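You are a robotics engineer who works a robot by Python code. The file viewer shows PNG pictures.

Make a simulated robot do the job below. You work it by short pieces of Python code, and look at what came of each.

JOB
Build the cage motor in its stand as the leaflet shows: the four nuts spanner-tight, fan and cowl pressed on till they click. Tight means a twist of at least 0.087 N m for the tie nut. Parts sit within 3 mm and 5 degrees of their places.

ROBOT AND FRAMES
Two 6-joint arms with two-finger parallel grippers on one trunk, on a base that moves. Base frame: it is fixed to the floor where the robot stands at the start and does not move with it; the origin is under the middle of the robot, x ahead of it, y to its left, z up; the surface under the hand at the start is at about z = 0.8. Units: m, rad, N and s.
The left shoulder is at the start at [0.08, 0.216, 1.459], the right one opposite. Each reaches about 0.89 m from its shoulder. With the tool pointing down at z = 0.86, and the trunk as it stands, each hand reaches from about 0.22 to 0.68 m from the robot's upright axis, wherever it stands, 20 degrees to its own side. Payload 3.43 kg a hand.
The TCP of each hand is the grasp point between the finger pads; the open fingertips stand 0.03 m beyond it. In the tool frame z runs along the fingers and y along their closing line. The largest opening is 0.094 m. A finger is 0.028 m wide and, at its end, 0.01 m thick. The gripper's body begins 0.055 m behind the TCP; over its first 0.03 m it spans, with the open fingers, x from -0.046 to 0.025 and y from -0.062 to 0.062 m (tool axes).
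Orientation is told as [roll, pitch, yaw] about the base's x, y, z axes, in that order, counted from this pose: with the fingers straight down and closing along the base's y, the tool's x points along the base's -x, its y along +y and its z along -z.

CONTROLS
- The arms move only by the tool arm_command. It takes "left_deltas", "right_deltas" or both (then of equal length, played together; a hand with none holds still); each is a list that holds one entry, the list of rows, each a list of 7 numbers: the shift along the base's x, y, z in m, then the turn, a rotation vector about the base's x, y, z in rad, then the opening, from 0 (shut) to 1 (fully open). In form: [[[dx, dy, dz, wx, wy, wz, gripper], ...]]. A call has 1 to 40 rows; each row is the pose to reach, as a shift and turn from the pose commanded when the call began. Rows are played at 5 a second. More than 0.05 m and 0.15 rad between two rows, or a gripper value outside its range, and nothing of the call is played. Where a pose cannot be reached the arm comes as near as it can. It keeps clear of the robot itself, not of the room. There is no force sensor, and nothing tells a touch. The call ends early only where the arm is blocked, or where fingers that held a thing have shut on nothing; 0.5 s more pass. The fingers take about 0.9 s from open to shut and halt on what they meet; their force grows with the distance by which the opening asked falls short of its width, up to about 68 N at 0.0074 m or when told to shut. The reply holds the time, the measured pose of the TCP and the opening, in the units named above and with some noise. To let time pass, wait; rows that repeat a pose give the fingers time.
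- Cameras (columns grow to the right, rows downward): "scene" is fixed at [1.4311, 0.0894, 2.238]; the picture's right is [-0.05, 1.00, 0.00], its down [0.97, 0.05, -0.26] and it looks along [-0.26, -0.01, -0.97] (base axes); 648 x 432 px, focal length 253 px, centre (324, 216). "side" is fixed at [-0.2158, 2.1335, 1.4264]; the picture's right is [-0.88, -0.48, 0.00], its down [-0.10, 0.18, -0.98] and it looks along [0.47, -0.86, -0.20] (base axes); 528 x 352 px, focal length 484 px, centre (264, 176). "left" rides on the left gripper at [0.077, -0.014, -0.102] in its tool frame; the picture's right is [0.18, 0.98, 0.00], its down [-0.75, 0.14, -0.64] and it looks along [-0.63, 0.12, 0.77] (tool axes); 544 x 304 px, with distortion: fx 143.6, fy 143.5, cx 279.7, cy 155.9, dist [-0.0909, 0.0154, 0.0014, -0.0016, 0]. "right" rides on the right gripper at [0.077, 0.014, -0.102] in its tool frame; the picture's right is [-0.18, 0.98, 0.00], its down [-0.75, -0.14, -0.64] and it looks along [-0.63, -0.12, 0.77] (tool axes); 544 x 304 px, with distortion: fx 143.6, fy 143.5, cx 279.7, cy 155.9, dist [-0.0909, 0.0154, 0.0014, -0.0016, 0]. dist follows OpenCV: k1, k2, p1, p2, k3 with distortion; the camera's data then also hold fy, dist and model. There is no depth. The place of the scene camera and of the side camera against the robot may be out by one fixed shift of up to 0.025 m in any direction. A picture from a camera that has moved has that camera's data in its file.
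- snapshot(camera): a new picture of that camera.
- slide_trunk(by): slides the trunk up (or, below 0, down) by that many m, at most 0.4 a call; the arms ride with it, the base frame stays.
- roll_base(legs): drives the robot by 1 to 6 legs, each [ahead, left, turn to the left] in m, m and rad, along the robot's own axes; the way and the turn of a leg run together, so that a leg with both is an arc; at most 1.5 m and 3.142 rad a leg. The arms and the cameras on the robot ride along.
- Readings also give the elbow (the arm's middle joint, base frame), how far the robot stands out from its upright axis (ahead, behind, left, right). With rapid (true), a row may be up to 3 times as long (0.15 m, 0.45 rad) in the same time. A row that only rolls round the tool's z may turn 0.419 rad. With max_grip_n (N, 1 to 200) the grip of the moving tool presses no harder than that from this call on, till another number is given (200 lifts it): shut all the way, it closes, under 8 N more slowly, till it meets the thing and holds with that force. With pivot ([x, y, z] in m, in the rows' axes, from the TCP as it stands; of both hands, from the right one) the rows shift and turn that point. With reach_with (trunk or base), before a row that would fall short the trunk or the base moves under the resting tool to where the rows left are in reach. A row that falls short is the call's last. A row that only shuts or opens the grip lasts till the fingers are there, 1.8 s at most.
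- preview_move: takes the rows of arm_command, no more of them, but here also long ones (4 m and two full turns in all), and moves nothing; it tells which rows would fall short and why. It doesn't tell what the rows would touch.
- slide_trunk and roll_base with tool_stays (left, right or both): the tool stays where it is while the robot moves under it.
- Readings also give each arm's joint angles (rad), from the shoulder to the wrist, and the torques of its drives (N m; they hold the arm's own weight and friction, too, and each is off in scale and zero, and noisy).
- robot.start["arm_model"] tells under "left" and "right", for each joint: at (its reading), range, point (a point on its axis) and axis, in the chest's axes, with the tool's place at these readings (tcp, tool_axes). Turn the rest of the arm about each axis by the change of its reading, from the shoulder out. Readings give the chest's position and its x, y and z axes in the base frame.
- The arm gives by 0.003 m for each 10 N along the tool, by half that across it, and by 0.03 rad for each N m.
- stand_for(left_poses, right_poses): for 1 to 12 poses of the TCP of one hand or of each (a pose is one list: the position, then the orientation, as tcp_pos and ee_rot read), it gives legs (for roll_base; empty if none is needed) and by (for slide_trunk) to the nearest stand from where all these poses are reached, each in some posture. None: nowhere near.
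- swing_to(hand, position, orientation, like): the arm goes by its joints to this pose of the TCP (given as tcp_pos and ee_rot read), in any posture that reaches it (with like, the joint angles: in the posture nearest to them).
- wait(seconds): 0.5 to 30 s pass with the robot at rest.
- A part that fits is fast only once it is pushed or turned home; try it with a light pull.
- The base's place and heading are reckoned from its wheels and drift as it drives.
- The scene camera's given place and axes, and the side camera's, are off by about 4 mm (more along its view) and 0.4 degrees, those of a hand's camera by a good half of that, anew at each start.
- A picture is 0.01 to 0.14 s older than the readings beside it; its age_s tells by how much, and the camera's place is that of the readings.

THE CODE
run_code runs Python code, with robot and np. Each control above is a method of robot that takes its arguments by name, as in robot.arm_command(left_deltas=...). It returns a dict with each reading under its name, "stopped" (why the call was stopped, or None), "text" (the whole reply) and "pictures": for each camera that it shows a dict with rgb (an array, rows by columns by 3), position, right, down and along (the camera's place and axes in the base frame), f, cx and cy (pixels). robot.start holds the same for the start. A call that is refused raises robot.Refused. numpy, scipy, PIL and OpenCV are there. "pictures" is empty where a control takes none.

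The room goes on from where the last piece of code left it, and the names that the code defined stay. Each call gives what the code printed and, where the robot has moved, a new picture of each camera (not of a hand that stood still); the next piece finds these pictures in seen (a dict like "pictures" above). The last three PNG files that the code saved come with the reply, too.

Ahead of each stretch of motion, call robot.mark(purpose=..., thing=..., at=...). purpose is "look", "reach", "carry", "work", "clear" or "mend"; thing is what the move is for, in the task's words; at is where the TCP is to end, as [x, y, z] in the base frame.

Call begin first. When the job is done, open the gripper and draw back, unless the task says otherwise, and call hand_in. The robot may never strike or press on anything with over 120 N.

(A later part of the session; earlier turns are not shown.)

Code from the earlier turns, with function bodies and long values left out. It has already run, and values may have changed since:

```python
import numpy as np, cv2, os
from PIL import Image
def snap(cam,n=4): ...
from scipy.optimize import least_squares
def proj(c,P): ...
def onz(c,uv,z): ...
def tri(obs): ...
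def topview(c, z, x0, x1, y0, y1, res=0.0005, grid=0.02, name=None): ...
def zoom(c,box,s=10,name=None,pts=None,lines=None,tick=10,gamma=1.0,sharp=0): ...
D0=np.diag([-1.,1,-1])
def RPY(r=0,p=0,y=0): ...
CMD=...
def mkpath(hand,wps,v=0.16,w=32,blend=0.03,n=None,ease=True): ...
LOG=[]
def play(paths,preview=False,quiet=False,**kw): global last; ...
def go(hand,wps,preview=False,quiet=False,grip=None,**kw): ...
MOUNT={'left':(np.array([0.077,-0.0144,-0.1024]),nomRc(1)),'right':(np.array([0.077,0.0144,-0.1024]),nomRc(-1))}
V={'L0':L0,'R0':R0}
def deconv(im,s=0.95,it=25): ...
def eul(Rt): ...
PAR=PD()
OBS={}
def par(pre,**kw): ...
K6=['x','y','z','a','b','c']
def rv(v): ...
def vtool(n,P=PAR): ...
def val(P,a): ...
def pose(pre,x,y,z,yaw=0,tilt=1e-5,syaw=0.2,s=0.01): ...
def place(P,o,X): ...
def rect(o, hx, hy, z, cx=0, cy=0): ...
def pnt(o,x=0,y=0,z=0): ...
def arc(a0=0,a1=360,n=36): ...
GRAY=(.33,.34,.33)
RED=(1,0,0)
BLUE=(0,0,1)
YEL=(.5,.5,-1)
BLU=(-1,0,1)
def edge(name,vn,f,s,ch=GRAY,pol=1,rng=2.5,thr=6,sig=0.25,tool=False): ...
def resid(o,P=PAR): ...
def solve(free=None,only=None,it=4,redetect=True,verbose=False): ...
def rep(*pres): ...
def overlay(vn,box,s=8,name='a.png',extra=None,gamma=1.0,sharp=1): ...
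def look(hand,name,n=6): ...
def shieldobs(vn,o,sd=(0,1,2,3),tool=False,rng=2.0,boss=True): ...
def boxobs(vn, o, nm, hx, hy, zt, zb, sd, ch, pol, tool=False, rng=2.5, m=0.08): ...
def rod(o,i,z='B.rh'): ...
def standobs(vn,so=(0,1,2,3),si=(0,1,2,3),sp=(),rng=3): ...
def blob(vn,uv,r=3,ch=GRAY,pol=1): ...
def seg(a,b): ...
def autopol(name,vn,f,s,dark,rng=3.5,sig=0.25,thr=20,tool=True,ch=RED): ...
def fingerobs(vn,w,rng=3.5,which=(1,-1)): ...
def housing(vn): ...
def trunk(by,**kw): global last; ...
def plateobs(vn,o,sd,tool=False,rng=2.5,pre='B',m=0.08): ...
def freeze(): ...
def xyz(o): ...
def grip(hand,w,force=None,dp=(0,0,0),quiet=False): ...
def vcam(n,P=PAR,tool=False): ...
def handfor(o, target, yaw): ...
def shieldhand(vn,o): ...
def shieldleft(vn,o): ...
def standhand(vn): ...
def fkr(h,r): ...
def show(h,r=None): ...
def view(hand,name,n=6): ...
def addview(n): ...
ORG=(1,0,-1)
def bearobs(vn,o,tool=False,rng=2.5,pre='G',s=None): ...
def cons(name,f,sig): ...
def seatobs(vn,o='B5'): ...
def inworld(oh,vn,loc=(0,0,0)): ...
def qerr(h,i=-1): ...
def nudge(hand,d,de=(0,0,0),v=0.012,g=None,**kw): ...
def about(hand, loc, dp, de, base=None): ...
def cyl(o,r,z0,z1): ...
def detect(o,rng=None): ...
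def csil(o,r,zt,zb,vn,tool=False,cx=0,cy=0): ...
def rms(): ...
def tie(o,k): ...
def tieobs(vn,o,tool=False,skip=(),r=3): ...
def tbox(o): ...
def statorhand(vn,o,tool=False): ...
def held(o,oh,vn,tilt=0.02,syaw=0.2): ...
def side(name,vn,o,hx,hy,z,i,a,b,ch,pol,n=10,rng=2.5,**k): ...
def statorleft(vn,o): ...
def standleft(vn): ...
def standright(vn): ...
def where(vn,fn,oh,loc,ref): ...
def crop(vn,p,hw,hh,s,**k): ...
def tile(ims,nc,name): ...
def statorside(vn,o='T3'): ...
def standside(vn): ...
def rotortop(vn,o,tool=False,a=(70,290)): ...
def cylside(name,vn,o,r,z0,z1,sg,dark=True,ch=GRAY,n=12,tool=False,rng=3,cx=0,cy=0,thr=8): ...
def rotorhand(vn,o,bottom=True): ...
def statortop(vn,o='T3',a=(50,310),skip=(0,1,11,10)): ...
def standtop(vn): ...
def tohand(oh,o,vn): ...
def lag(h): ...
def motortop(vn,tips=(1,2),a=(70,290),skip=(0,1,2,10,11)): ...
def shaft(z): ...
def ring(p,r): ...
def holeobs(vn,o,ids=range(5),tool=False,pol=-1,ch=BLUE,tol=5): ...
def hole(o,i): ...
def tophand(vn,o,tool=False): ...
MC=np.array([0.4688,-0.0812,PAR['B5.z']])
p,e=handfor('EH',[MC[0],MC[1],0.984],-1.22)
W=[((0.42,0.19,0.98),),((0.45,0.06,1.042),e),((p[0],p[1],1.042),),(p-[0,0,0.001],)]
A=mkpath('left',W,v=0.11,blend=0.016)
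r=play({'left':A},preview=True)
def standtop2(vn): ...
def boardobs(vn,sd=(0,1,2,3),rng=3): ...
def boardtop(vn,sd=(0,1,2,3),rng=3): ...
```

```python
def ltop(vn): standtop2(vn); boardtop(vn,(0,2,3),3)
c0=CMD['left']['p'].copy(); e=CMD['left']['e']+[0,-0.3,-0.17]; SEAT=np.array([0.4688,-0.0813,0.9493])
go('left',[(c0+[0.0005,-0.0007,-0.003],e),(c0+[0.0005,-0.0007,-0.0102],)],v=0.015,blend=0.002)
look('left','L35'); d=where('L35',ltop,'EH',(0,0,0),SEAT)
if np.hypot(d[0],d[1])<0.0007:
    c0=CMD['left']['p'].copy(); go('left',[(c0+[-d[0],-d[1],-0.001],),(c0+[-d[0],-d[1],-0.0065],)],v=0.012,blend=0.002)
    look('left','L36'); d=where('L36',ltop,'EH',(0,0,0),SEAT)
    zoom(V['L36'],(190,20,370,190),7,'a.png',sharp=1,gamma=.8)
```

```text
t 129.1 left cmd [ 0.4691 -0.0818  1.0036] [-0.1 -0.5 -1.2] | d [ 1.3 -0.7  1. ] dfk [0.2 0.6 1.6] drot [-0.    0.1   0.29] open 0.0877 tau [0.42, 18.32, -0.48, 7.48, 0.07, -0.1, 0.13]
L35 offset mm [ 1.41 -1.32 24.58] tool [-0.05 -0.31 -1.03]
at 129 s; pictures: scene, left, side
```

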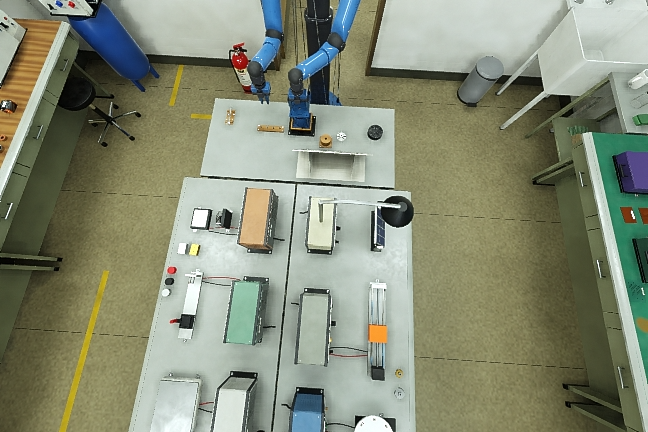

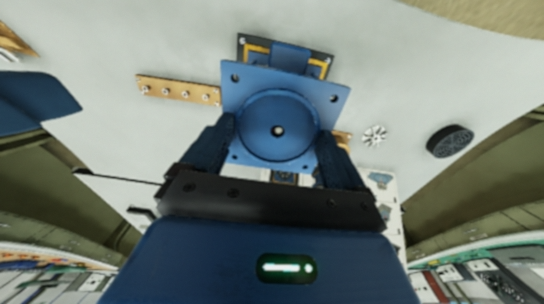

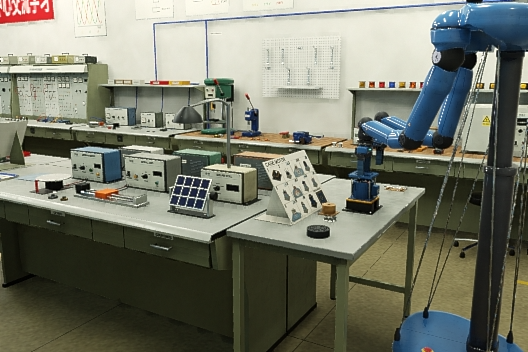

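```python
NV={'left':36,'right':34}
def nextview(h,n=5):
    vn=('L' if h=='left' else 'R')+str(NV[h]); NV[h]+=1; look(h,vn,n); return vn
def servo(h,meas,d,tol=0.0005,n=3,dz=0.0004,gain=0.8):
    for i in range(n):
        if np.hypot(d[0],d[1])<tol: break
        nudge(h,[-gain*d[0],-gain*d[1],-dz],quiet=True); d=meas(nextview(h))
    return d
mE=lambda vn:where(vn,ltop,'EH',(0,0,0),SEAT)
d=servo('left',mE,d)
if np.hypot(d[0],d[1])<0.0007:
    nudge('left',[-.5*d[0],-.5*d[1],0.0175-d[2]]); vn=nextview('left'); d=mE(vn)
    zoom(V[vn],(190,20,370,190),7,'a.png',sharp=1,gamma=.8)
```

```text
L36 offset mm [ 0.57  0.38 24.82] tool [-0.15 -0.41 -1.04]
L37 offset mm [ 0.4   0.33 24.54] tool [-0.16 -0.4  -1.06]
L38 offset mm [-1.29  0.23 23.88] tool [-0.15 -0.39 -1.03]
at 131 s; pictures: scene, side
```

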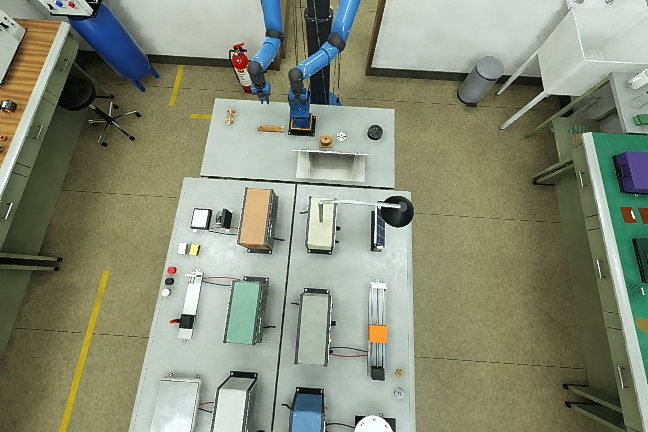

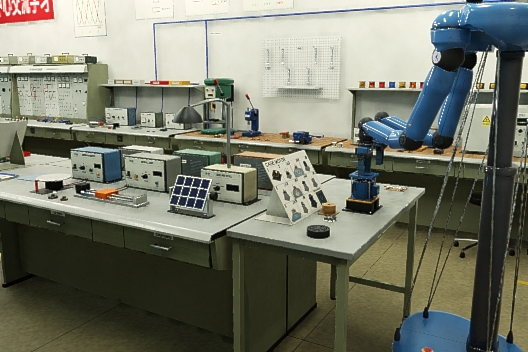

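```python
for cm,r in LOG[-9:]:
    print(r['t'],cm['left']['p'],np.delete(r['left_joint angles'],2),r['chest position'],r['chest axes'][0][1:],r['chest axes'][1][2],((fkr('left',r)[0]-cm['left']['p'])*1000).round(1),r['robot x, y, heading'],np.delete(r['right_joint angles'],2))
def pshift(a,b,box):
    x0,y0,x1,y1=box; A=a[y0:y1,x0:x1].astype(np.float32).mean(2); B=b[y0:y1,x0:x1].astype(np.float32).mean(2)
    return cv2.findTransformECC(A,B,np.eye(2,3,dtype=np.float32),cv2.MOTION_TRANSLATION)[1][:,2]
for i in range(5):
    p=robot.snapshot(camera='left')['pictures']['left']; print(p['position'],p['age_s'],pshift(V['L38']['rgb'],p['rgb'],(225,20,345,58)),pshift(V['L38']['rgb'],p['rgb'],(120,60,215,115)))
vn=nextview('left'); d=mE(vn)
```

```text
118.6 [0.4108 0.2212 0.864 ] [ 0.019 -0.051  1.517 -0.002 -1.466 -0.175] [-0.0005, 0.0017, 1.5043] [0.0, -0.0002] 0.0 [-1.3  2.9  1.7] [0.0022, -0.0013, -0.003] [ 0.176  0.079  1.857  0.    -1.934 -0.178]
119.8 [0.4102 0.2209 0.8483] [ 0.016 -0.042  1.461 -0.002 -1.417 -0.173] [-0.0007, 0.0018, 1.5043] [0.0, -0.0001] 0.0 [-0.7  2.3  3. ] [0.0022, -0.0013, -0.003] [ 0.176  0.079  1.857  0.    -1.934 -0.178]
121.1 [0.4102 0.2209 0.8483] [ 0.017 -0.04   1.457 -0.002 -1.419 -0.173] [-0.0006, -0.0015, 1.5033] [0.0, 0.0005] 0.0001 [-0.5 -0.6  1.7] [0.0022, -0.0013, -0.003] [ 0.176  0.079  1.857  0.    -1.934 -0.178]
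122.7 [0.4102 0.2209 0.8833] [ 0.016 -0.065  1.597 -0.002 -1.532 -0.171] [0.0001, 0.0009, 1.5042] [0.0, -0.0003] -0.0001 [-1.3  1.3  2.7] [0.0022, -0.0013, -0.003] [ 0.176  0.079  1.857  0.    -1.934 -0.178]
127.7 [ 0.4686 -0.0811  1.0138] [-0.651  0.384  1.421  0.002 -1.803  0.634] [0.0005, 0.0004, 1.5041] [0.0, -0.0005] 0.0003 [-0.6  1.4  0.9] [0.0022, -0.0013, -0.003] [ 0.176  0.079  1.857  0.    -1.934 -0.18 ]
129.1 [ 0.4691 -0.0818  1.0036] [-0.654  0.384  1.391 -0.003 -1.768  0.637] [0.0005, 0.0006, 1.5041] [0.0, -0.0005] 0.0002 [0.2 0.6 1.6] [0.0022, -0.0013, -0.003] [ 0.176  0.079  1.857  0.    -1.934 -0.178]
130.0 [ 0.468  -0.0808  1.0032] [-0.654  0.379  1.4   -0.003 -1.772  0.635] [0.0004, 0.0006, 1.5042] [0.0, -0.0005] 0.0001 [-0.2  0.6  2.5] [0.0022, -0.0013, -0.003] [ 0.176  0.079  1.857  0.    -1.934 -0.178]
130.2 [ 0.4676 -0.0811  1.0028] [-0.654  0.379  1.398 -0.003 -1.77   0.635] [0.0005, 0.0006, 1.5042] [0.0, -0.0006] 0.0001 [0.4 0.9 2.3] [0.0022, -0.0013, -0.003] [ 0.176  0.079  1.857  0.    -1.934 -0.178]
130.9 [ 0.4672 -0.0813  1.0024] [-0.656  0.375  1.403 -0.003 -1.77   0.639] [0.0004, 0.0006, 1.5042] [0.0, -0.0005] 0.0001 [-0.8  1.   2.4] [0.0022, -0.0013, -0.003] [ 0.176  0.079  1.857  0.    -1.934 -0.178]
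[ 0.3898 -0.0938  1.1056] 0.035 [-0.0011 -0.0001] [-0.      0.0015]
[ 0.3898 -0.0938  1.1056] 0.035 [0.0037 0.0009] [-0.0074 -0.0012]
[ 0.3898 -0.0938  1.1056] 0.035 [-0.0017 -0.0016] [ 0.0064 -0.0036]
[ 0.3898 -0.0938  1.1056] 0.035 [-0.0008 -0.0025] [-0.0067 -0.0052]
[ 0.3898 -0.0938  1.1056] 0.035 [ 0.     -0.0024] [-0.002   0.0025]
L39 offset mm [-1.29  0.24 23.83] tool [-0.15 -0.39 -1.04]
at 131 s; pictures: none, as the robot has not moved
```

```python
import inspect
a=snap('left',3); b=snap('right',3)
Image.fromarray(cv2.resize(np.vstack([a['rgb'],b['rgb']]),None,fx=2,fy=2,interpolation=cv2.INTER_CUBIC)).save('a.png')
```

```text
at 131 s; pictures: a.png
```

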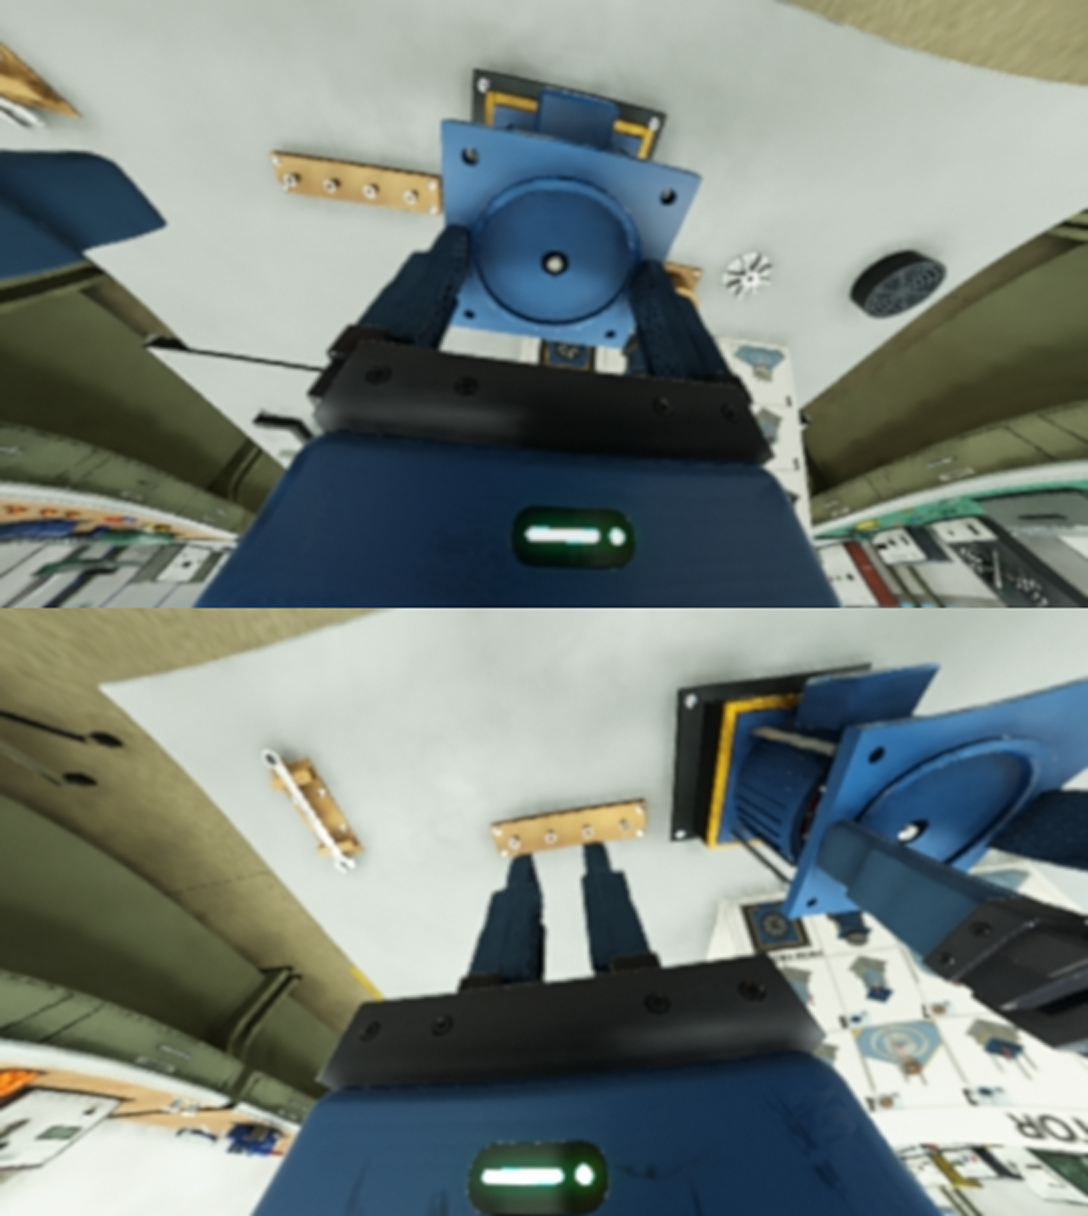

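```python
robot.mark(purpose='carry',thing='top shield',at=[0.4682,-0.0812,0.979])
c=CMD['left']
go('left',[(c['p']+[0.0010,0.0001,-0.0012],None,None),(c['p']+[0.0010,0.0001,-0.0065],None,None)],v=0.008,blend=0.001)
print(lag('left'))
vn=nextview('left'); d=mE(vn)
zoom(vcam(vn),(205,40,365,185),6,'a.png',sharp=0.5);
```

```text
t 132.5 left cmd [ 0.4682 -0.0812  0.9959] [-0.1 -0.5 -1.2] | d [ 0.4 -0.6  1.8] dfk [0.1 0.7 2.5] drot [-0.01  0.1   0.28] open 0.0877 tau [0.1, 18.23, -0.88, 6.95, 0.12, -0.17, 0.01]
[0.0677 0.7046 2.5125]
L40 offset mm [ 0.56 -0.81 17.74] tool [-0.11 -0.37 -1.03]
at 133 s; pictures: scene, left, side, a.png
```

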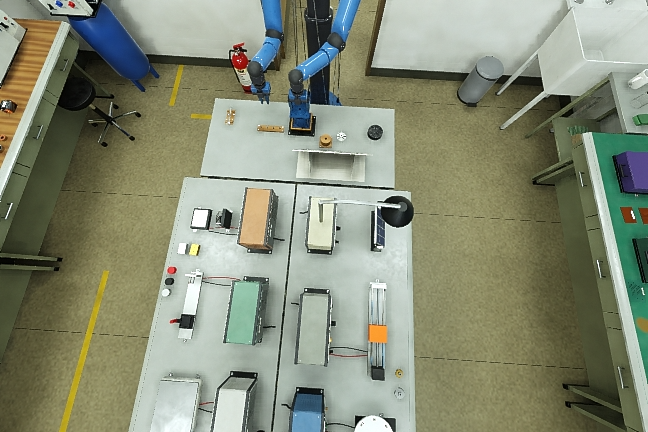

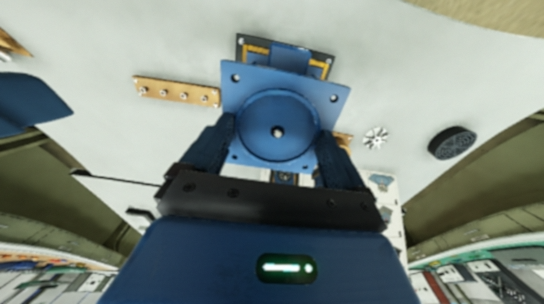

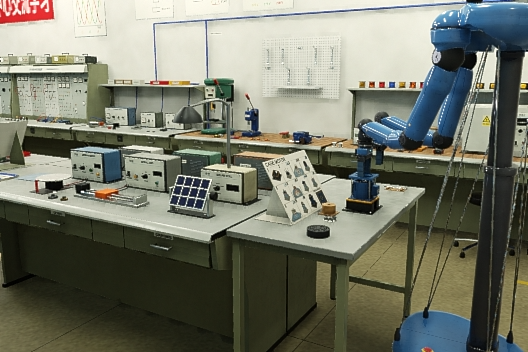

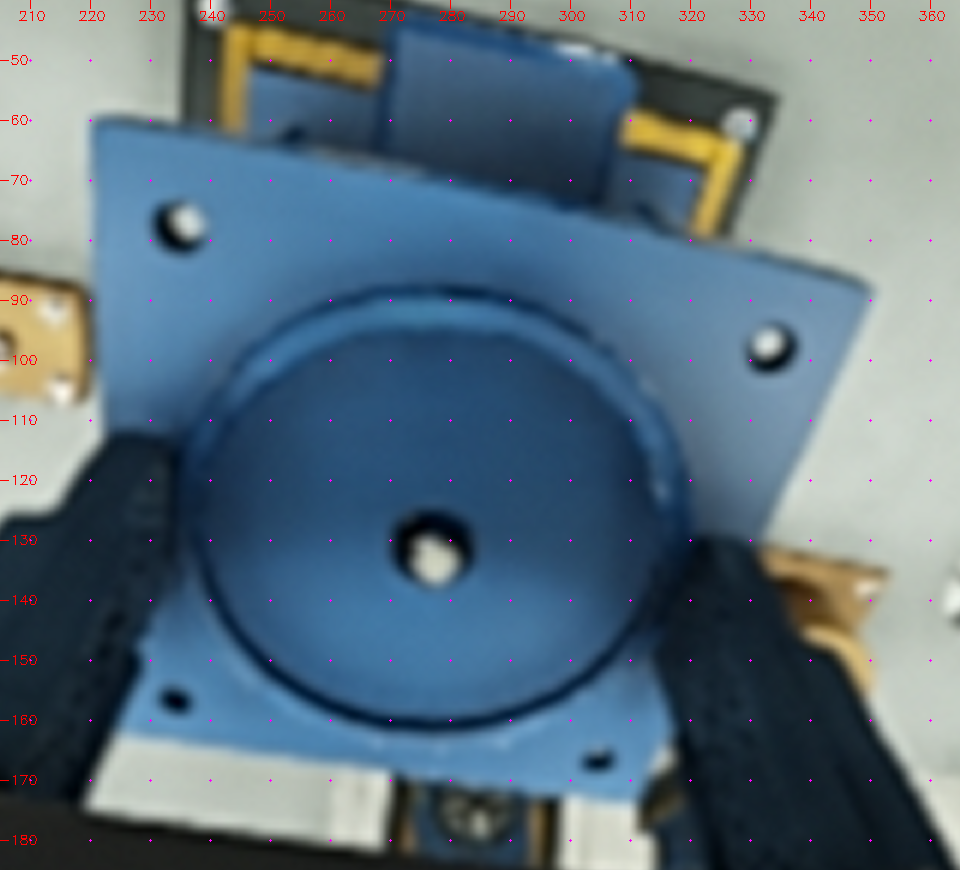

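```python
nudge('left',[-0.0003,0.0004,-0.0105],v=0.01)
print(lag('left'))
vn=nextview('left'); d=mE(vn)
if lag('left')[2]<3.6 and d[2]<0.0085:
    nudge('left',[0,0,-0.0075],v=0.01)
    print(lag('left'))
    vn=nextview('left'); d=mE(vn)
zoom(vcam(vn),(205,40,365,185),6,'a.png',sharp=0.5);
```

```text
t 134.5 left cmd [ 0.4679 -0.0808  0.9854] [-0.1 -0.5 -1.2] | d [-0.   0.1  0.4] dfk [-0.2  0.8  1. ] drot [-0.    0.1   0.28] open 0.0877 tau [0.36, 18.46, -0.72, 6.62, 0.24, -0.23, 0.09]
[-0.152   0.7938  1.0102]
L41 offset mm [ 0.06 -0.24  5.61] tool [-0.11 -0.35 -1.06]
t 136.0 left cmd [ 0.4679 -0.0808  0.9779] [-0.1 -0.5 -1.2] | d [0.3 0.3 1. ] dfk [-1.3 -0.9  1.9] drot [0.08 0.17 0.15] open 0.0877 tau [0.53, 16.37, -0.71, 6.27, -0.01, -0.57, 0.14]
[-1.3145 -0.938   1.9384]
L42 offset mm [ 0.19 -0.11  0.25] tool [-0.03 -0.36 -1.04]
at 136 s; pictures: scene, left, side, a.png
```

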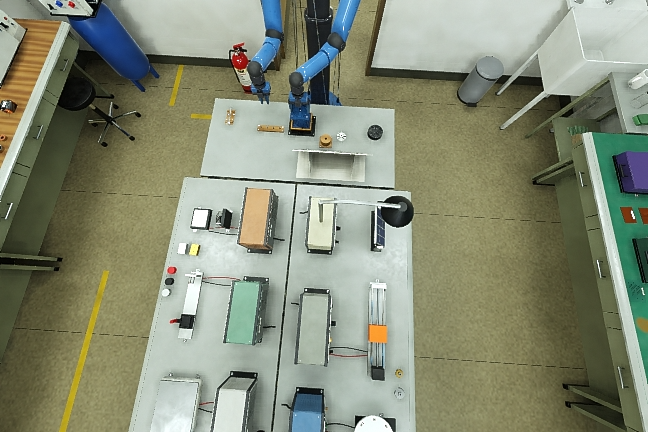

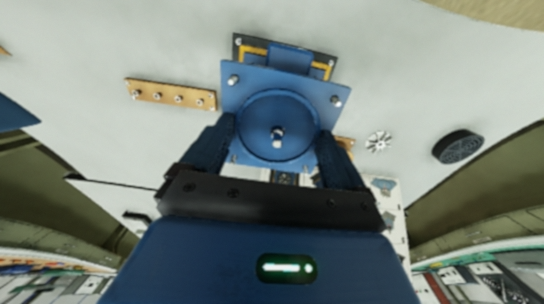

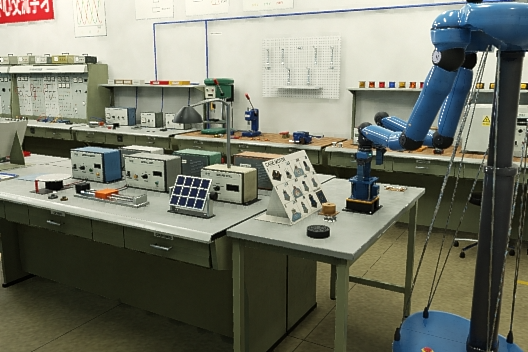

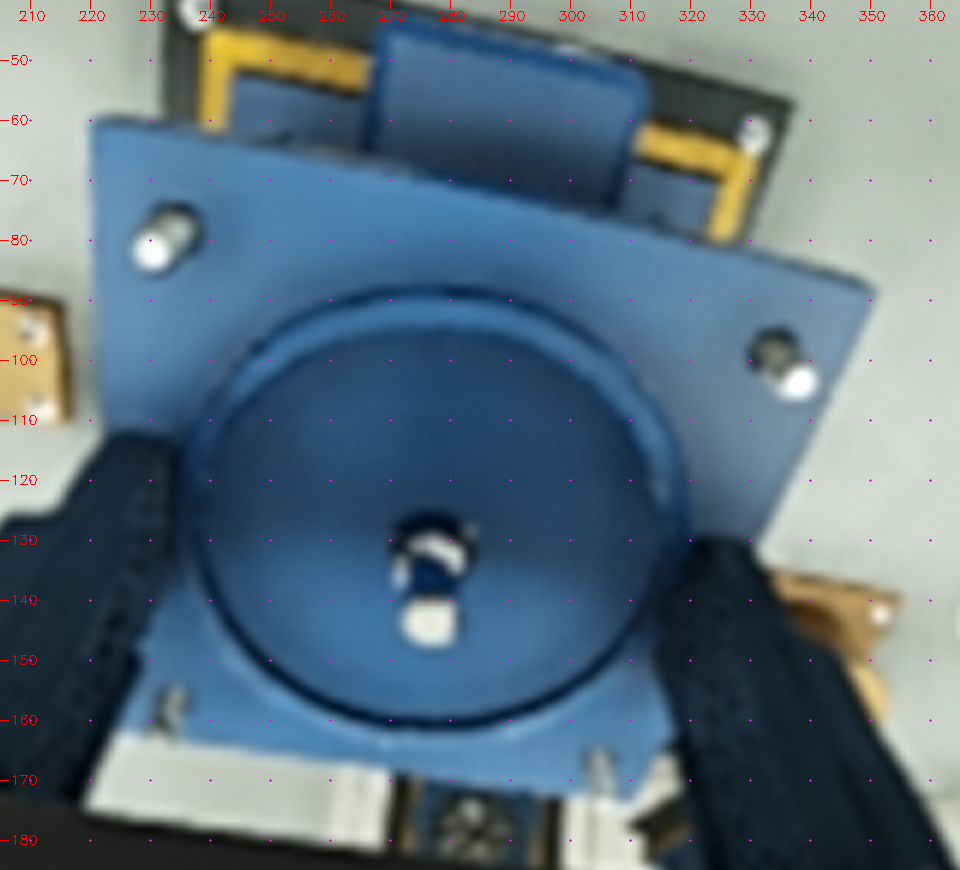

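```python
robot.mark(purpose='work',thing='top shield',at=[0.4679,-0.0808,0.9795])
nudge('left',[0,0,-0.004],v=0.01)
print(lag('left'))
vn=nextview('left'); d=mE(vn)
vr=nextview('right')
zoom(vcam(vr),(330,20,544,180),5,'a.png',sharp=0.5);
```

```text
t 137.1 left cmd [ 0.4679 -0.0808  0.9739] [-0.1 -0.5 -1.2] | d [0.3 0.2 5. ] dfk [ 0.2 -0.7  7.6] drot [0.13 0.07 0.19] open 0.0877 tau [-1.73, 11.01, -0.58, 3.16, 0.84, -0.28, 0.14]
[ 0.2154 -0.7087  7.621 ]
L43 offset mm [ 0.27 -0.14  0.38] tool [ 0.03 -0.42 -1.02]
at 137 s; pictures: scene, side, a.png
```

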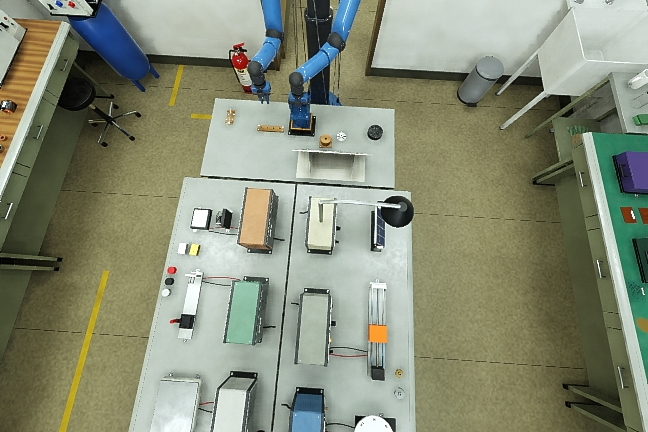

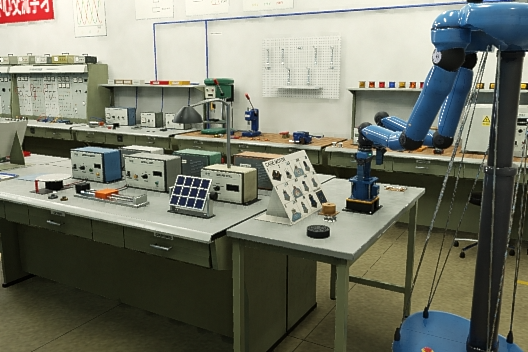

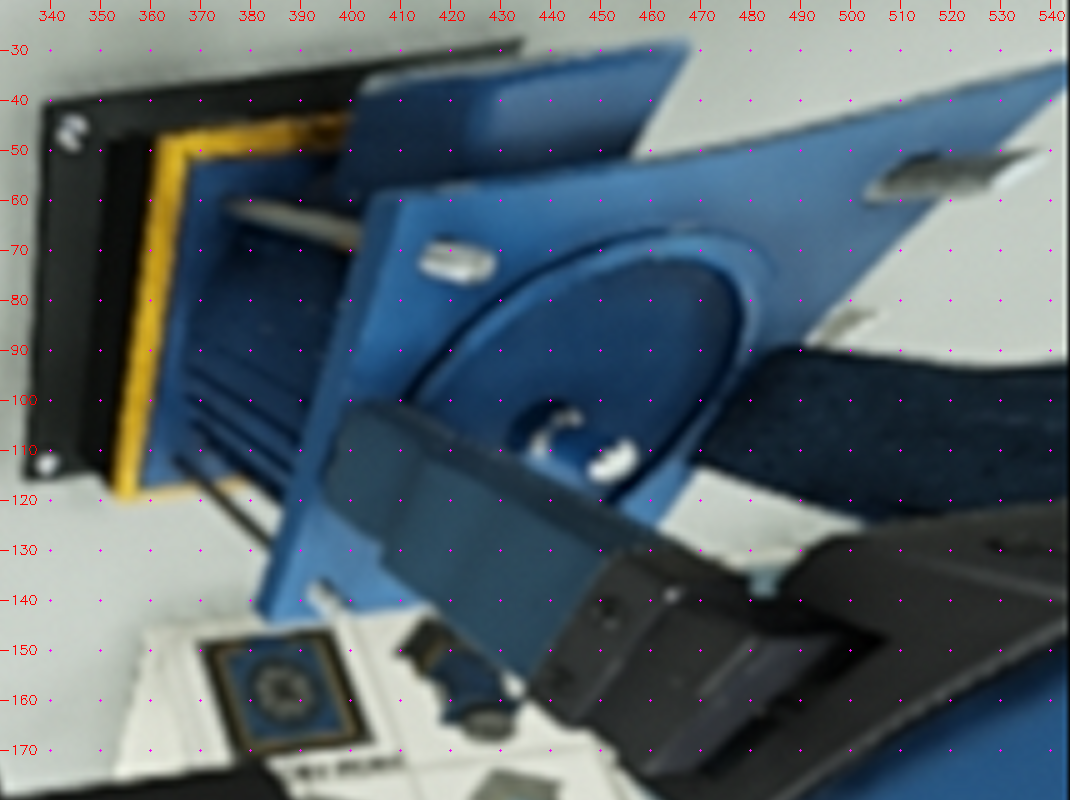

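```python
ROD=np.array([rod('B5',i)(PAR,np.zeros(1))[0] for i in range(4)]); print(ROD)
def simcam(h,p,e):
    c=dict(V['L43' if h=='left' else 'R34']); t,Rc=MOUNT[h]; m=np.array([PAR['m'+h+'.'+k] for k in K6]); t=t+m[:3]; Rc=Rc@rv(m[3:]).T
    Rt=RPY(*e).as_matrix()@D0; A=Rc@Rt.T
    return dict(rgb=c['rgb'],f=c['f'],fy=c['fy'],dist=c['dist'],cx=c['cx']+PAR['cam.du'],cy=c['cy']+PAR['cam.dv'],position=np.array(p)+Rt@t,right=A[0],down=A[1],along=A[2],hand=h)
for p,e in [((0.45,0.17,1.0),(0,0,0)),((0.45,0.17,1.0),(0,0,-12)),((0.47,0.17,0.97),(0,0,-25)),((0.47,0.17,0.93),(0,0,-35)),((0.47,0.17,0.90),(0,0,-40))]:
    c=simcam('left',p,e); print(p,e,c['position'].round(3),proj(c,ROD).round(0).tolist(),'px/mm z',np.linalg.norm(proj(c,ROD+[0,0,.001])-proj(c,ROD),axis=1).round(2),'x',np.linalg.norm(proj(c,ROD+[.001,0,0])-proj(c,ROD),axis=1).round(2))
rep('E','D','D0','B','B5')
```

```text
[[ 0.5137 -0.038   0.9615]
 [ 0.4258 -0.0361  0.9615]
 [ 0.424  -0.1239  0.9615]
 [ 0.5118 -0.1258  0.9615]]
(0.45, 0.17, 1.0) (0, 0, 0) [0.375 0.158 1.098] [[112.0, 147.0], [57.0, 70.0], [-275.0, -20.0], [33.0, 135.0]] px/mm z [ 0.8   1.72 13.19  1.54] x [ 0.72  1.82 11.66  1.24]
(0.45, 0.17, 1.0) (0, 0, -12) [0.374 0.174 1.098] [[139.0, 171.0], [92.0, 116.0], [3.0, 114.0], [89.0, 170.0]] px/mm z [0.67 1.01 2.25 0.82] x [0.62 1.13 2.16 0.72]
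(0.47, 0.17, 0.97) (0, 0, -25) [0.397 0.191 1.068] [[145.0, 198.0], [81.0, 151.0], [20.0, 165.0], [104.0, 203.0]] px/mm z [0.75 1.2  1.91 0.8 ] x [0.67 1.25 1.78 0.7 ]
(0.47, 0.17, 0.93) (0, 0, -35) [0.402 0.203 1.028] [[152.0, 236.0], [75.0, 204.0], [32.0, 220.0], [118.0, 242.0]] px/mm z [0.87 1.52 1.96 0.86] x [0.71 1.37 1.64 0.7 ]
(0.47, 0.17, 0.9) (0, 0, -40) [0.405 0.209 0.998] [[153.0, 265.0], [58.0, 244.0], [20.0, 260.0], [121.0, 269.0]] px/mm z [1.02 2.26 2.65 1.  ] x [0.77 1.79 2.01 0.75]
E hs=55.90(0.07) rs=43.86(0.06) th=11.29(0.22) co=43.00(0.00) ci=40.00(0.00) ch=4.00(0.00) hr=4.00(0.00) cr=7.00(0.00) cz=-0.72(0.18)
D hx=19.53(0.03) hy=84.91(0.09) th=10.00(0.00)
D0 x=504.14(0.21) y=-281.95(0.18) z=811.01(0.39) c=-1.15(0.05)
B hs=55.90(0.05) rs=43.94(0.06) rh=102.01(0.14) so=40.74(0.05) si=36.62(0.04) sh=3.90(0.05) bo=21.67(0.04) bi=16.62(0.04) bh=9.11(0.06) th=11.74(0.15)
B5 x=468.83(0.18) y=-80.96(0.12) z=859.46(0.35) c=-1.23(0.04)
at 137 s; pictures: none, as the robot has not moved
```

```python
robot.mark(purpose='clear',thing='top shield',at=[0.46,0.17,0.985])
grip('left',0.094,dp=(0,0,0.006))
vn=nextview('left')
c=CMD['left']
A=mkpath('left',[(c['p']+[0,0,0.03],None,None),(c['p']+[0,0.004,0.05],None,None),((0.463,0.09,1.03),(0,0,-12),None),((0.46,0.17,0.985),(0,0,-20),None)],blend=0.02)
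play({'left':A})
robot.mark(purpose='reach',thing='nut',at=[0.505,-0.222,0.847])
go('right',[((0.505,-0.222,0.882),(0,0,0),0.022)])
vr=nextview('right',10); vl=nextview('left')
print(vn,vr,vl)
c=vcam(vr); u=proj(c,np.array([[0.505,-0.26,0.82]]))[0]
zoom(c,(u[0]-80,u[1]-40,u[0]+80,u[1]+40),7,'a.png',sharp=0.5);
```

```text
t 138.1 left cmd [ 0.4679 -0.0808  0.9799] [-0.1 -0.5 -1.2] | d [-1.1 -1.1  1.4] dfk [-1.8 -1.5  2.3] drot [ 0.2  -0.03  0.24] open 0.094 tau [0.0, 16.12, -0.59, 6.45, 0.08, -0.14, 0.11]
t 140.9 left cmd [0.46  0.17  0.985] [  0.   0. -20.] | d [-0.4  2.8  2.9] dfk [-0.2  0.1  2.3] drot [-0.12 -0.04  0.2 ] open 0.094 tau [-0.45, 12.02, -0.88, 6.15, 0.05, -0.19, 0.12]
t 142.9 right cmd [ 0.505 -0.222  0.882] [0. 0. 0.] | d [-4.2 -1.1  1.5] dfk [-3.1 -2.2  0.9] drot [-0.01 -0.12  0.23] open 0.0229 tau [-0.06, 10.6, -0.3, 7.25, 0.1, -0.22, 0.05]
L44 R35 L45
at 143 s; pictures: scene, right, left, side, a.png
```

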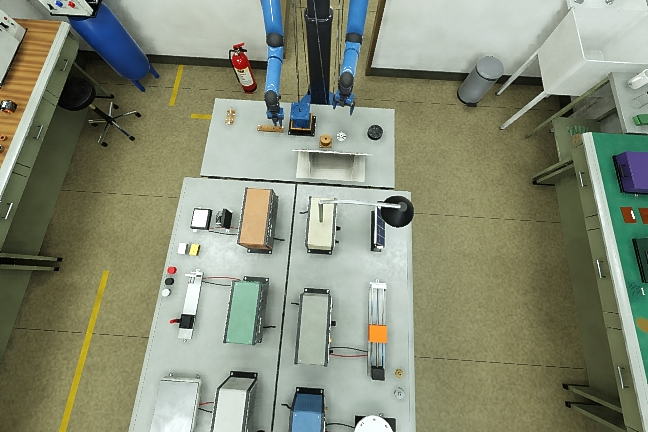

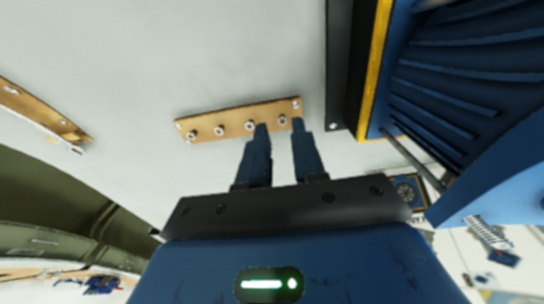

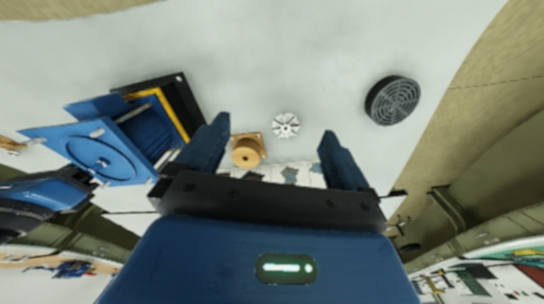

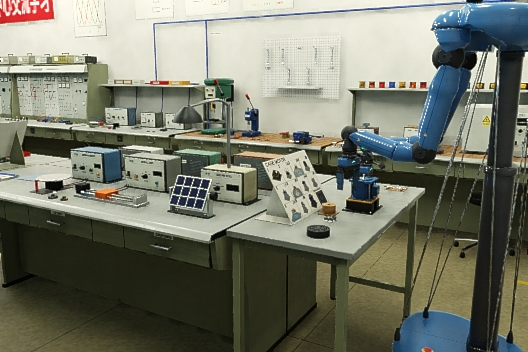

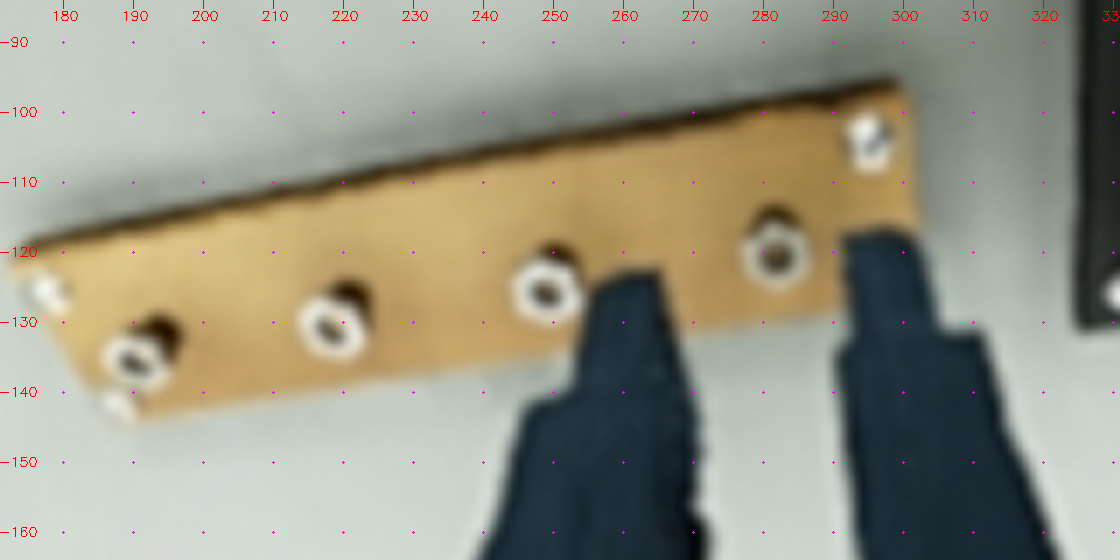

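```python
big=snap('right',30); V['R35']['rgb']=big['rgb']
side('D0e2','R35','D0','D.hx','D.hy',0,2,.05,.95,RED,1,n=20); side('D0e3','R35','D0','D.hx','D.hy',0,3,.1,.7,ORG,1,n=6); side('D0e1','R35','D0','D.hx','D.hy',0,1,.45,.9,ORG,1,n=6); side('D0e0','R35','D0','D.hx','D.hy',0,0,.05,.5,ORG,1,n=10); side('D0e0b','R35','D0','D.hx','D.hy',0,0,.78,.9,ORG,1,n=5)
solve(free=['vR35.'],only=['R35:'],verbose=True); rep('vR35'); freeze()
c=vcam('R35'); c2=dict(c); c2['rgb']=deconv(c['rgb'])
NUT=np.array([place(PAR,'D0',np.array([[0,y,0.011]]))[0] for y in (0.06,0.02,-0.02,-0.06)])
ims=[topview(c2,0.822,p[0]-.012,p[0]+.012,p[1]-.012,p[1]+.012,res=0.00008,grid=0.005)[:300,:300] for p in NUT]
for vn in ['R35','L43','R34']:
    cc=vcam(vn); cc['rgb']=deconv(cc['rgb'])
    for p in NUT:
        u=proj(cc,p[None])[0].round(); ims.append(zoom(cc,(u[0]-10,u[1]-10,u[0]+10,u[1]+10),15,pts=[p,p-[0,0,.011]],tick=5))
tile(ims,4,'a.png')
```

```text
R35:D0e2 n19 0.32; R35:D0e3 n5 0.18; R35:D0e1 n6 0.28; R35:D0e0 n10 0.15; R35:D0e0b n5 0.24
vR35 x=-0.24(0.15) y=0.24(0.15) z=0.48(0.23) a=-0.00(0.06) b=-0.00(0.07) c=0.01(0.05)
at 143 s; pictures: a.png
```

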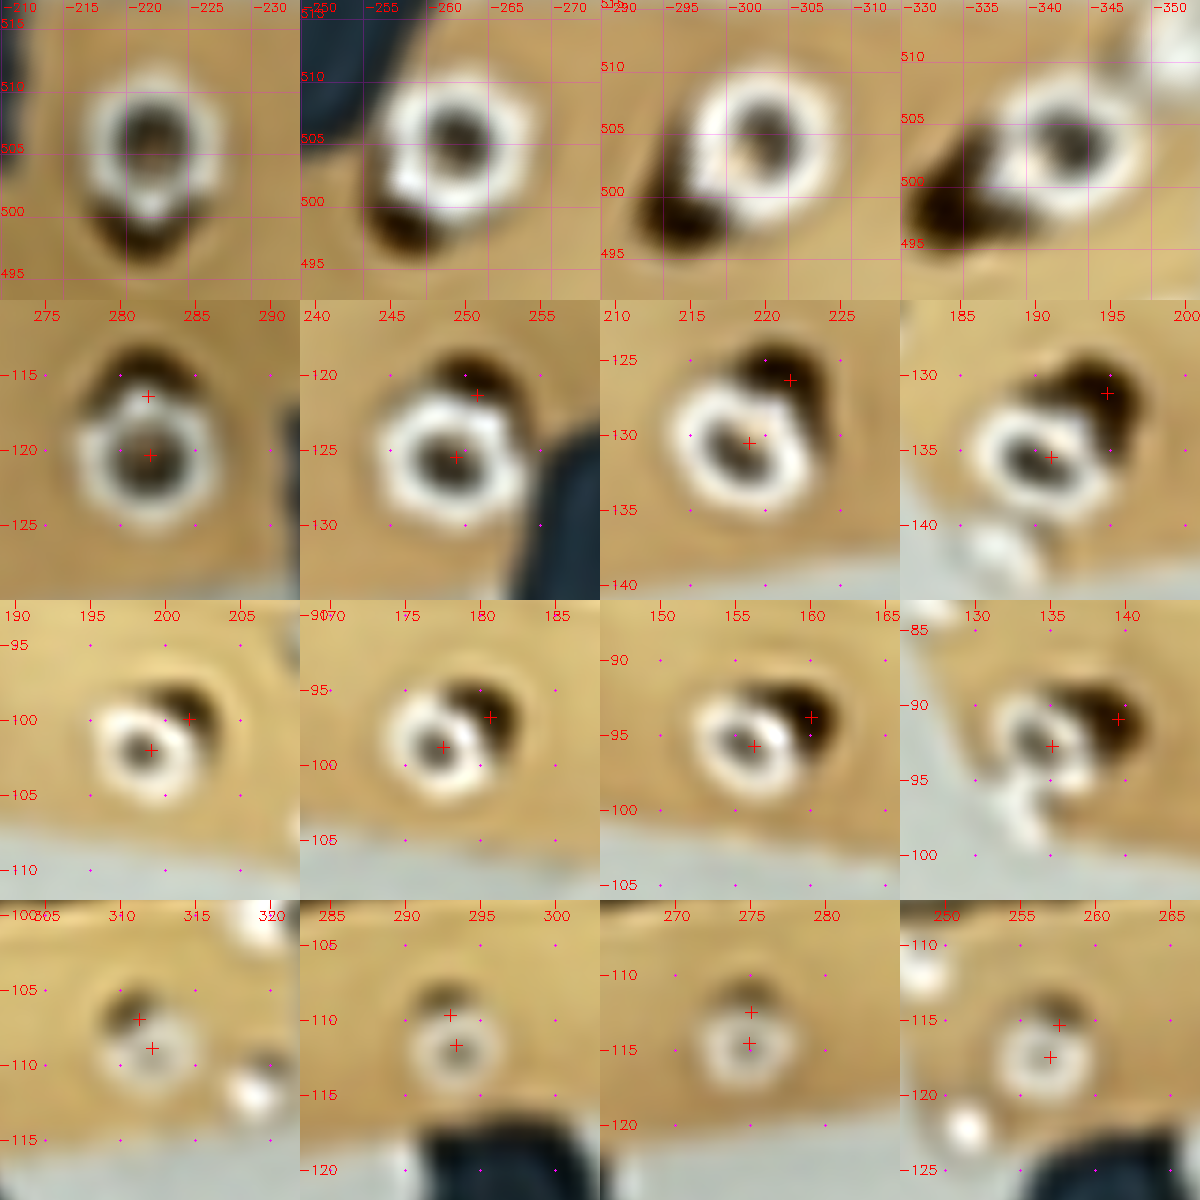

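```python
def hexf(o,af='N.af',z=0):
    def f(P,s):
        R=val(P,af)/np.sqrt(3); k=np.arange(7)/6; a=2*np.pi*k; s=np.mod(s,1)
        return place(P,o,np.stack([np.interp(s,k,R*np.cos(a)),np.interp(s,k,R*np.sin(a)),np.full_like(s,val(P,z))],-1))
    return f
def nutfit(c,p,yaw=0,af=0.010,hr=0.003,ch=(0,0,1),fix=(),sig=0.95,mask=None,R=0.0085,th=0.005):
    """render-fit of the nut's top face at height p[2]; returns x,y,yaw,af,hr"""
    u=proj(c,np.array([p]))[0]; rr=np.abs(proj(c,ring(p,R))-u).max(0)+4; x0,y0=(u-rr).astype(int); x1,y1=(u+rr).astype(int)+1; S=4
    U,W=np.meshgrid(x0+(np.arange((x1-x0)*S)+.5)/S-.5,y0+(np.arange((y1-y0)*S)+.5)/S-.5)
    uv=np.stack([U,W],-1).reshape(-1,2)
    Gs=[onz(c,uv,p[2]-t).reshape(U.shape+(3,))[...,:2] for t in np.linspace(0,th,5)]; G=Gs[0]
    px=np.linalg.norm(G[0,1]-G[0,0]); im=c['rgb'][y0:y1,x0:x1].astype(float)
    dn=lambda a:cv2.resize(cv2.GaussianBlur(a,(0,0),sig*S),(x1-x0,y1-y0),interpolation=cv2.INTER_AREA)
    g=cv2.resize(G,(x1-x0,y1-y0),interpolation=cv2.INTER_AREA)-p[:2]; m=np.hypot(g[...,0],g[...,1])<R
    if mask is not None: m&=mask(g)
    def model(x):
        def hx(G):
            d=G-p[:2]-x[:2]*1e-3; a=np.radians(x[2]+30+60*np.arange(3))
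            return np.clip(.5+(x[3]/2e3-np.abs(d@np.stack([np.cos(a),np.sin(a)])).max(-1))/px,0,1)
        H=hx(G); d=G-p[:2]-x[:2]*1e-3; O=np.clip(.5+(x[4]*1e-3-np.hypot(d[...,0],d[...,1]))/px,0,1)
        Sd=np.maximum.reduce([hx(a) for a in Gs])-H
        B=[dn(H-O),dn(O),dn(O*d[...,0]*100),dn(O*d[...,1]*100),dn(Sd),dn(Sd*d[...,0]*100),dn(Sd*d[...,1]*100),dn(1-H-Sd),dn((1-H-Sd)*d[...,0]*100),dn((1-H-Sd)*d[...,1]*100)]
        A=np.stack([b[m] for b in B],1); w=np.linalg.lstsq(A,im[m],rcond=1e-3)[0]; return (A@w-im[m]).ravel()
    x=np.array([0,0,yaw,af*1e3,hr*1e3],float); fr=[i for i in range(5) if i not in fix]
    def f(v): y=x.copy(); y[fr]=v-100; return model(y)
    r=least_squares(f,x[fr]+100,diff_step=2e-4,x_scale=np.array([1,1,10,1,1])[fr]); x[fr]=r.x-100
    return np.r_[p[:2]+x[:2]*1e-3,p[2]],x[2],x[3],x[4],np.sqrt(np.mean(r.fun**2))
for i,p in enumerate(NUT):
    ob=[]
    for vn in ['R35','L43','L42','L40','R34']:
        c=vcam(vn); q,yw,af,hr,e=nutfit(c,p+[0,0,.001],fix=() if vn=='R35' else (2,3,4)); print(i,vn,(q*1000).round(2),round(yw,1),round(af,2),round(hr,2),round(e,1))
        if vn!='R34': ob.append((c,proj(c,q[None])[0]))
    print('tri',tri(ob)[0]*1000, p*1000)
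rep('F')
```

```text
0 R35 [ 505.12 -222.15  823.01] -4.5 10.77 3.1 4.8
0 L43 [ 504.42 -221.54  823.01] 0.0 10.0 3.0 4.7
0 L42 [ 504.28 -221.47  823.01] 0.0 10.0 3.0 4.3
0 L40 [ 504.88 -221.55  823.01] 0.0 10.0 3.0 4.0
0 R34 [ 505.02 -222.43  823.01] 0.0 10.0 3.0 1.8
tri [ 505.2906 -222.1825  821.8984] [ 505.3435 -221.9597  822.0083]
1 R35 [ 504.6  -262.19  823.01] -0.2 11.5 2.64 10.7
1 L43 [ 503.94 -261.35  823.01] 0.0 10.0 3.0 3.4
1 L42 [ 503.7  -261.46  823.01] 0.0 10.0 3.0 3.9
1 L40 [ 503.89 -261.43  823.01] 0.0 10.0 3.0 4.3
1 R34 [ 504.09 -262.13  823.01] 0.0 10.0 3.0 2.1
tri [ 504.8086 -262.5207  821.5874] [ 504.5395 -261.9516  822.0083]
2 R35 [ 503.63 -302.09  823.01] -4.5 11.19 2.92 4.3
2 L43 [ 502.84 -301.25  823.01] 0.0 10.0 3.0 4.5
2 L42 [ 503.06 -301.18  823.01] 0.0 10.0 3.0 2.9
2 L40 [ 503.04 -301.53  823.01] 0.0 10.0 3.0 3.3
2 R34 [ 503.13 -302.23  823.01] 0.0 10.0 3.0 2.0
tri [ 504.0298 -302.9132  821.2531] [ 503.7355 -301.9435  822.0083]
3 R35 [ 502.51 -342.03  823.01] 1.0 10.47 3.3 4.7
3 L43 [ 502.44 -342.18  823.01] 0.0 10.0 3.0 6.8
3 L42 [ 502.14 -341.66  823.01] 0.0 10.0 3.0 7.9
3 L40 [ 502.06 -341.24  823.01] 0.0 10.0 3.0 7.2
3 R34 [ 502.53 -342.13  823.01] 0.0 10.0 3.0 2.0
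tri [ 502.1565 -341.4549  823.423 ] [ 502.9315 -341.9354  822.0083]
F e=0.16(0.06) hx=13.79(0.06) z=29.58(0.29) hz=-54.72(0.42) hxx=22.90(0.39) s1=21.86(0.20) s2=39.73(0.31) sz=-63.25(0.38)
at 143 s; pictures: none, as the robot has not moved
```

```python
NUT=np.array([place(PAR,'D0',np.array([[-0.0002,y-0.00017,0.012]]))[0] for y in (0.06,0.02,-0.02,-0.06)])
def boardvis(vn):
    # board edges that the fingers don't hide
    c=vcam(vn); im=c['rgb'].astype(int); dark=cv2.dilate(((im[...,2]>im[...,0]+5)&(im.sum(-1)<260)).astype(np.uint8),np.ones((9,9)))
    for i,n,ch in [(0,26,ORG),(1,6,ORG),(2,26,RED),(3,6,ORG)]:
        f=rect('D0','D.hx','D.hy',0); s=(i+(np.linspace(.1,.9,n) if i%2==0 else np.linspace(.38,.62,n)))/4; u=proj(c,f(PAR,s)).round().astype(int)
        ok=[(5<a<538 and 5<b<298 and not dark[b,a]) for a,b in u]
        if sum(ok)>2: edge('D0e%d'%i,vn,f,s[ok],ch,1,3)
    solve(free=['v'+vn+'.'],only=[vn+':']); freeze()
def mNut(vn,i):
    boardvis(vn); c=vcam(vn); q,yw,af,hr,e=nutfit(c,NUT[i],-1,0.0105,fix=(3,),R=0.008); p,Rt=vtool(vn); loc=(Rt@D0).T@(q-p)
    print(vn,'nut',(q*1000).round(2),'yaw',round(yw,1),'hr',round(hr,2),'in hand',(loc*1000).round(2),'tool',eul(Rt).round(2)); return loc
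go('right',[((0.5063,-0.2213,0.846),(0,0.1,-1.4),None)],v=0.06)
vr=nextview('right',10); loc=mNut(vr,0)
crop(vr,NUT[0],50,35,10,name='a.png',sharp=0.5);
```

```text
t 144.4 right cmd [ 0.5063 -0.2213  0.846 ] [ 0.   0.1 -1.4] | d [-0.3 -0.6 -0.4] dfk [-0.7 -1.7 -0.4] drot [-0.01 -0.16  0.2 ] open 0.0229 tau [-0.55, 11.1, -0.39, 6.75, 0.06, -0.26, 0.1]
R36 nut [ 504.97 -221.98  823.01] yaw -0.4 hr 3.24 in hand [ -0.37   0.45 -23.05] tool [-0.03 -0.03 -1.15]
at 144 s; pictures: scene, right, side, a.png
```

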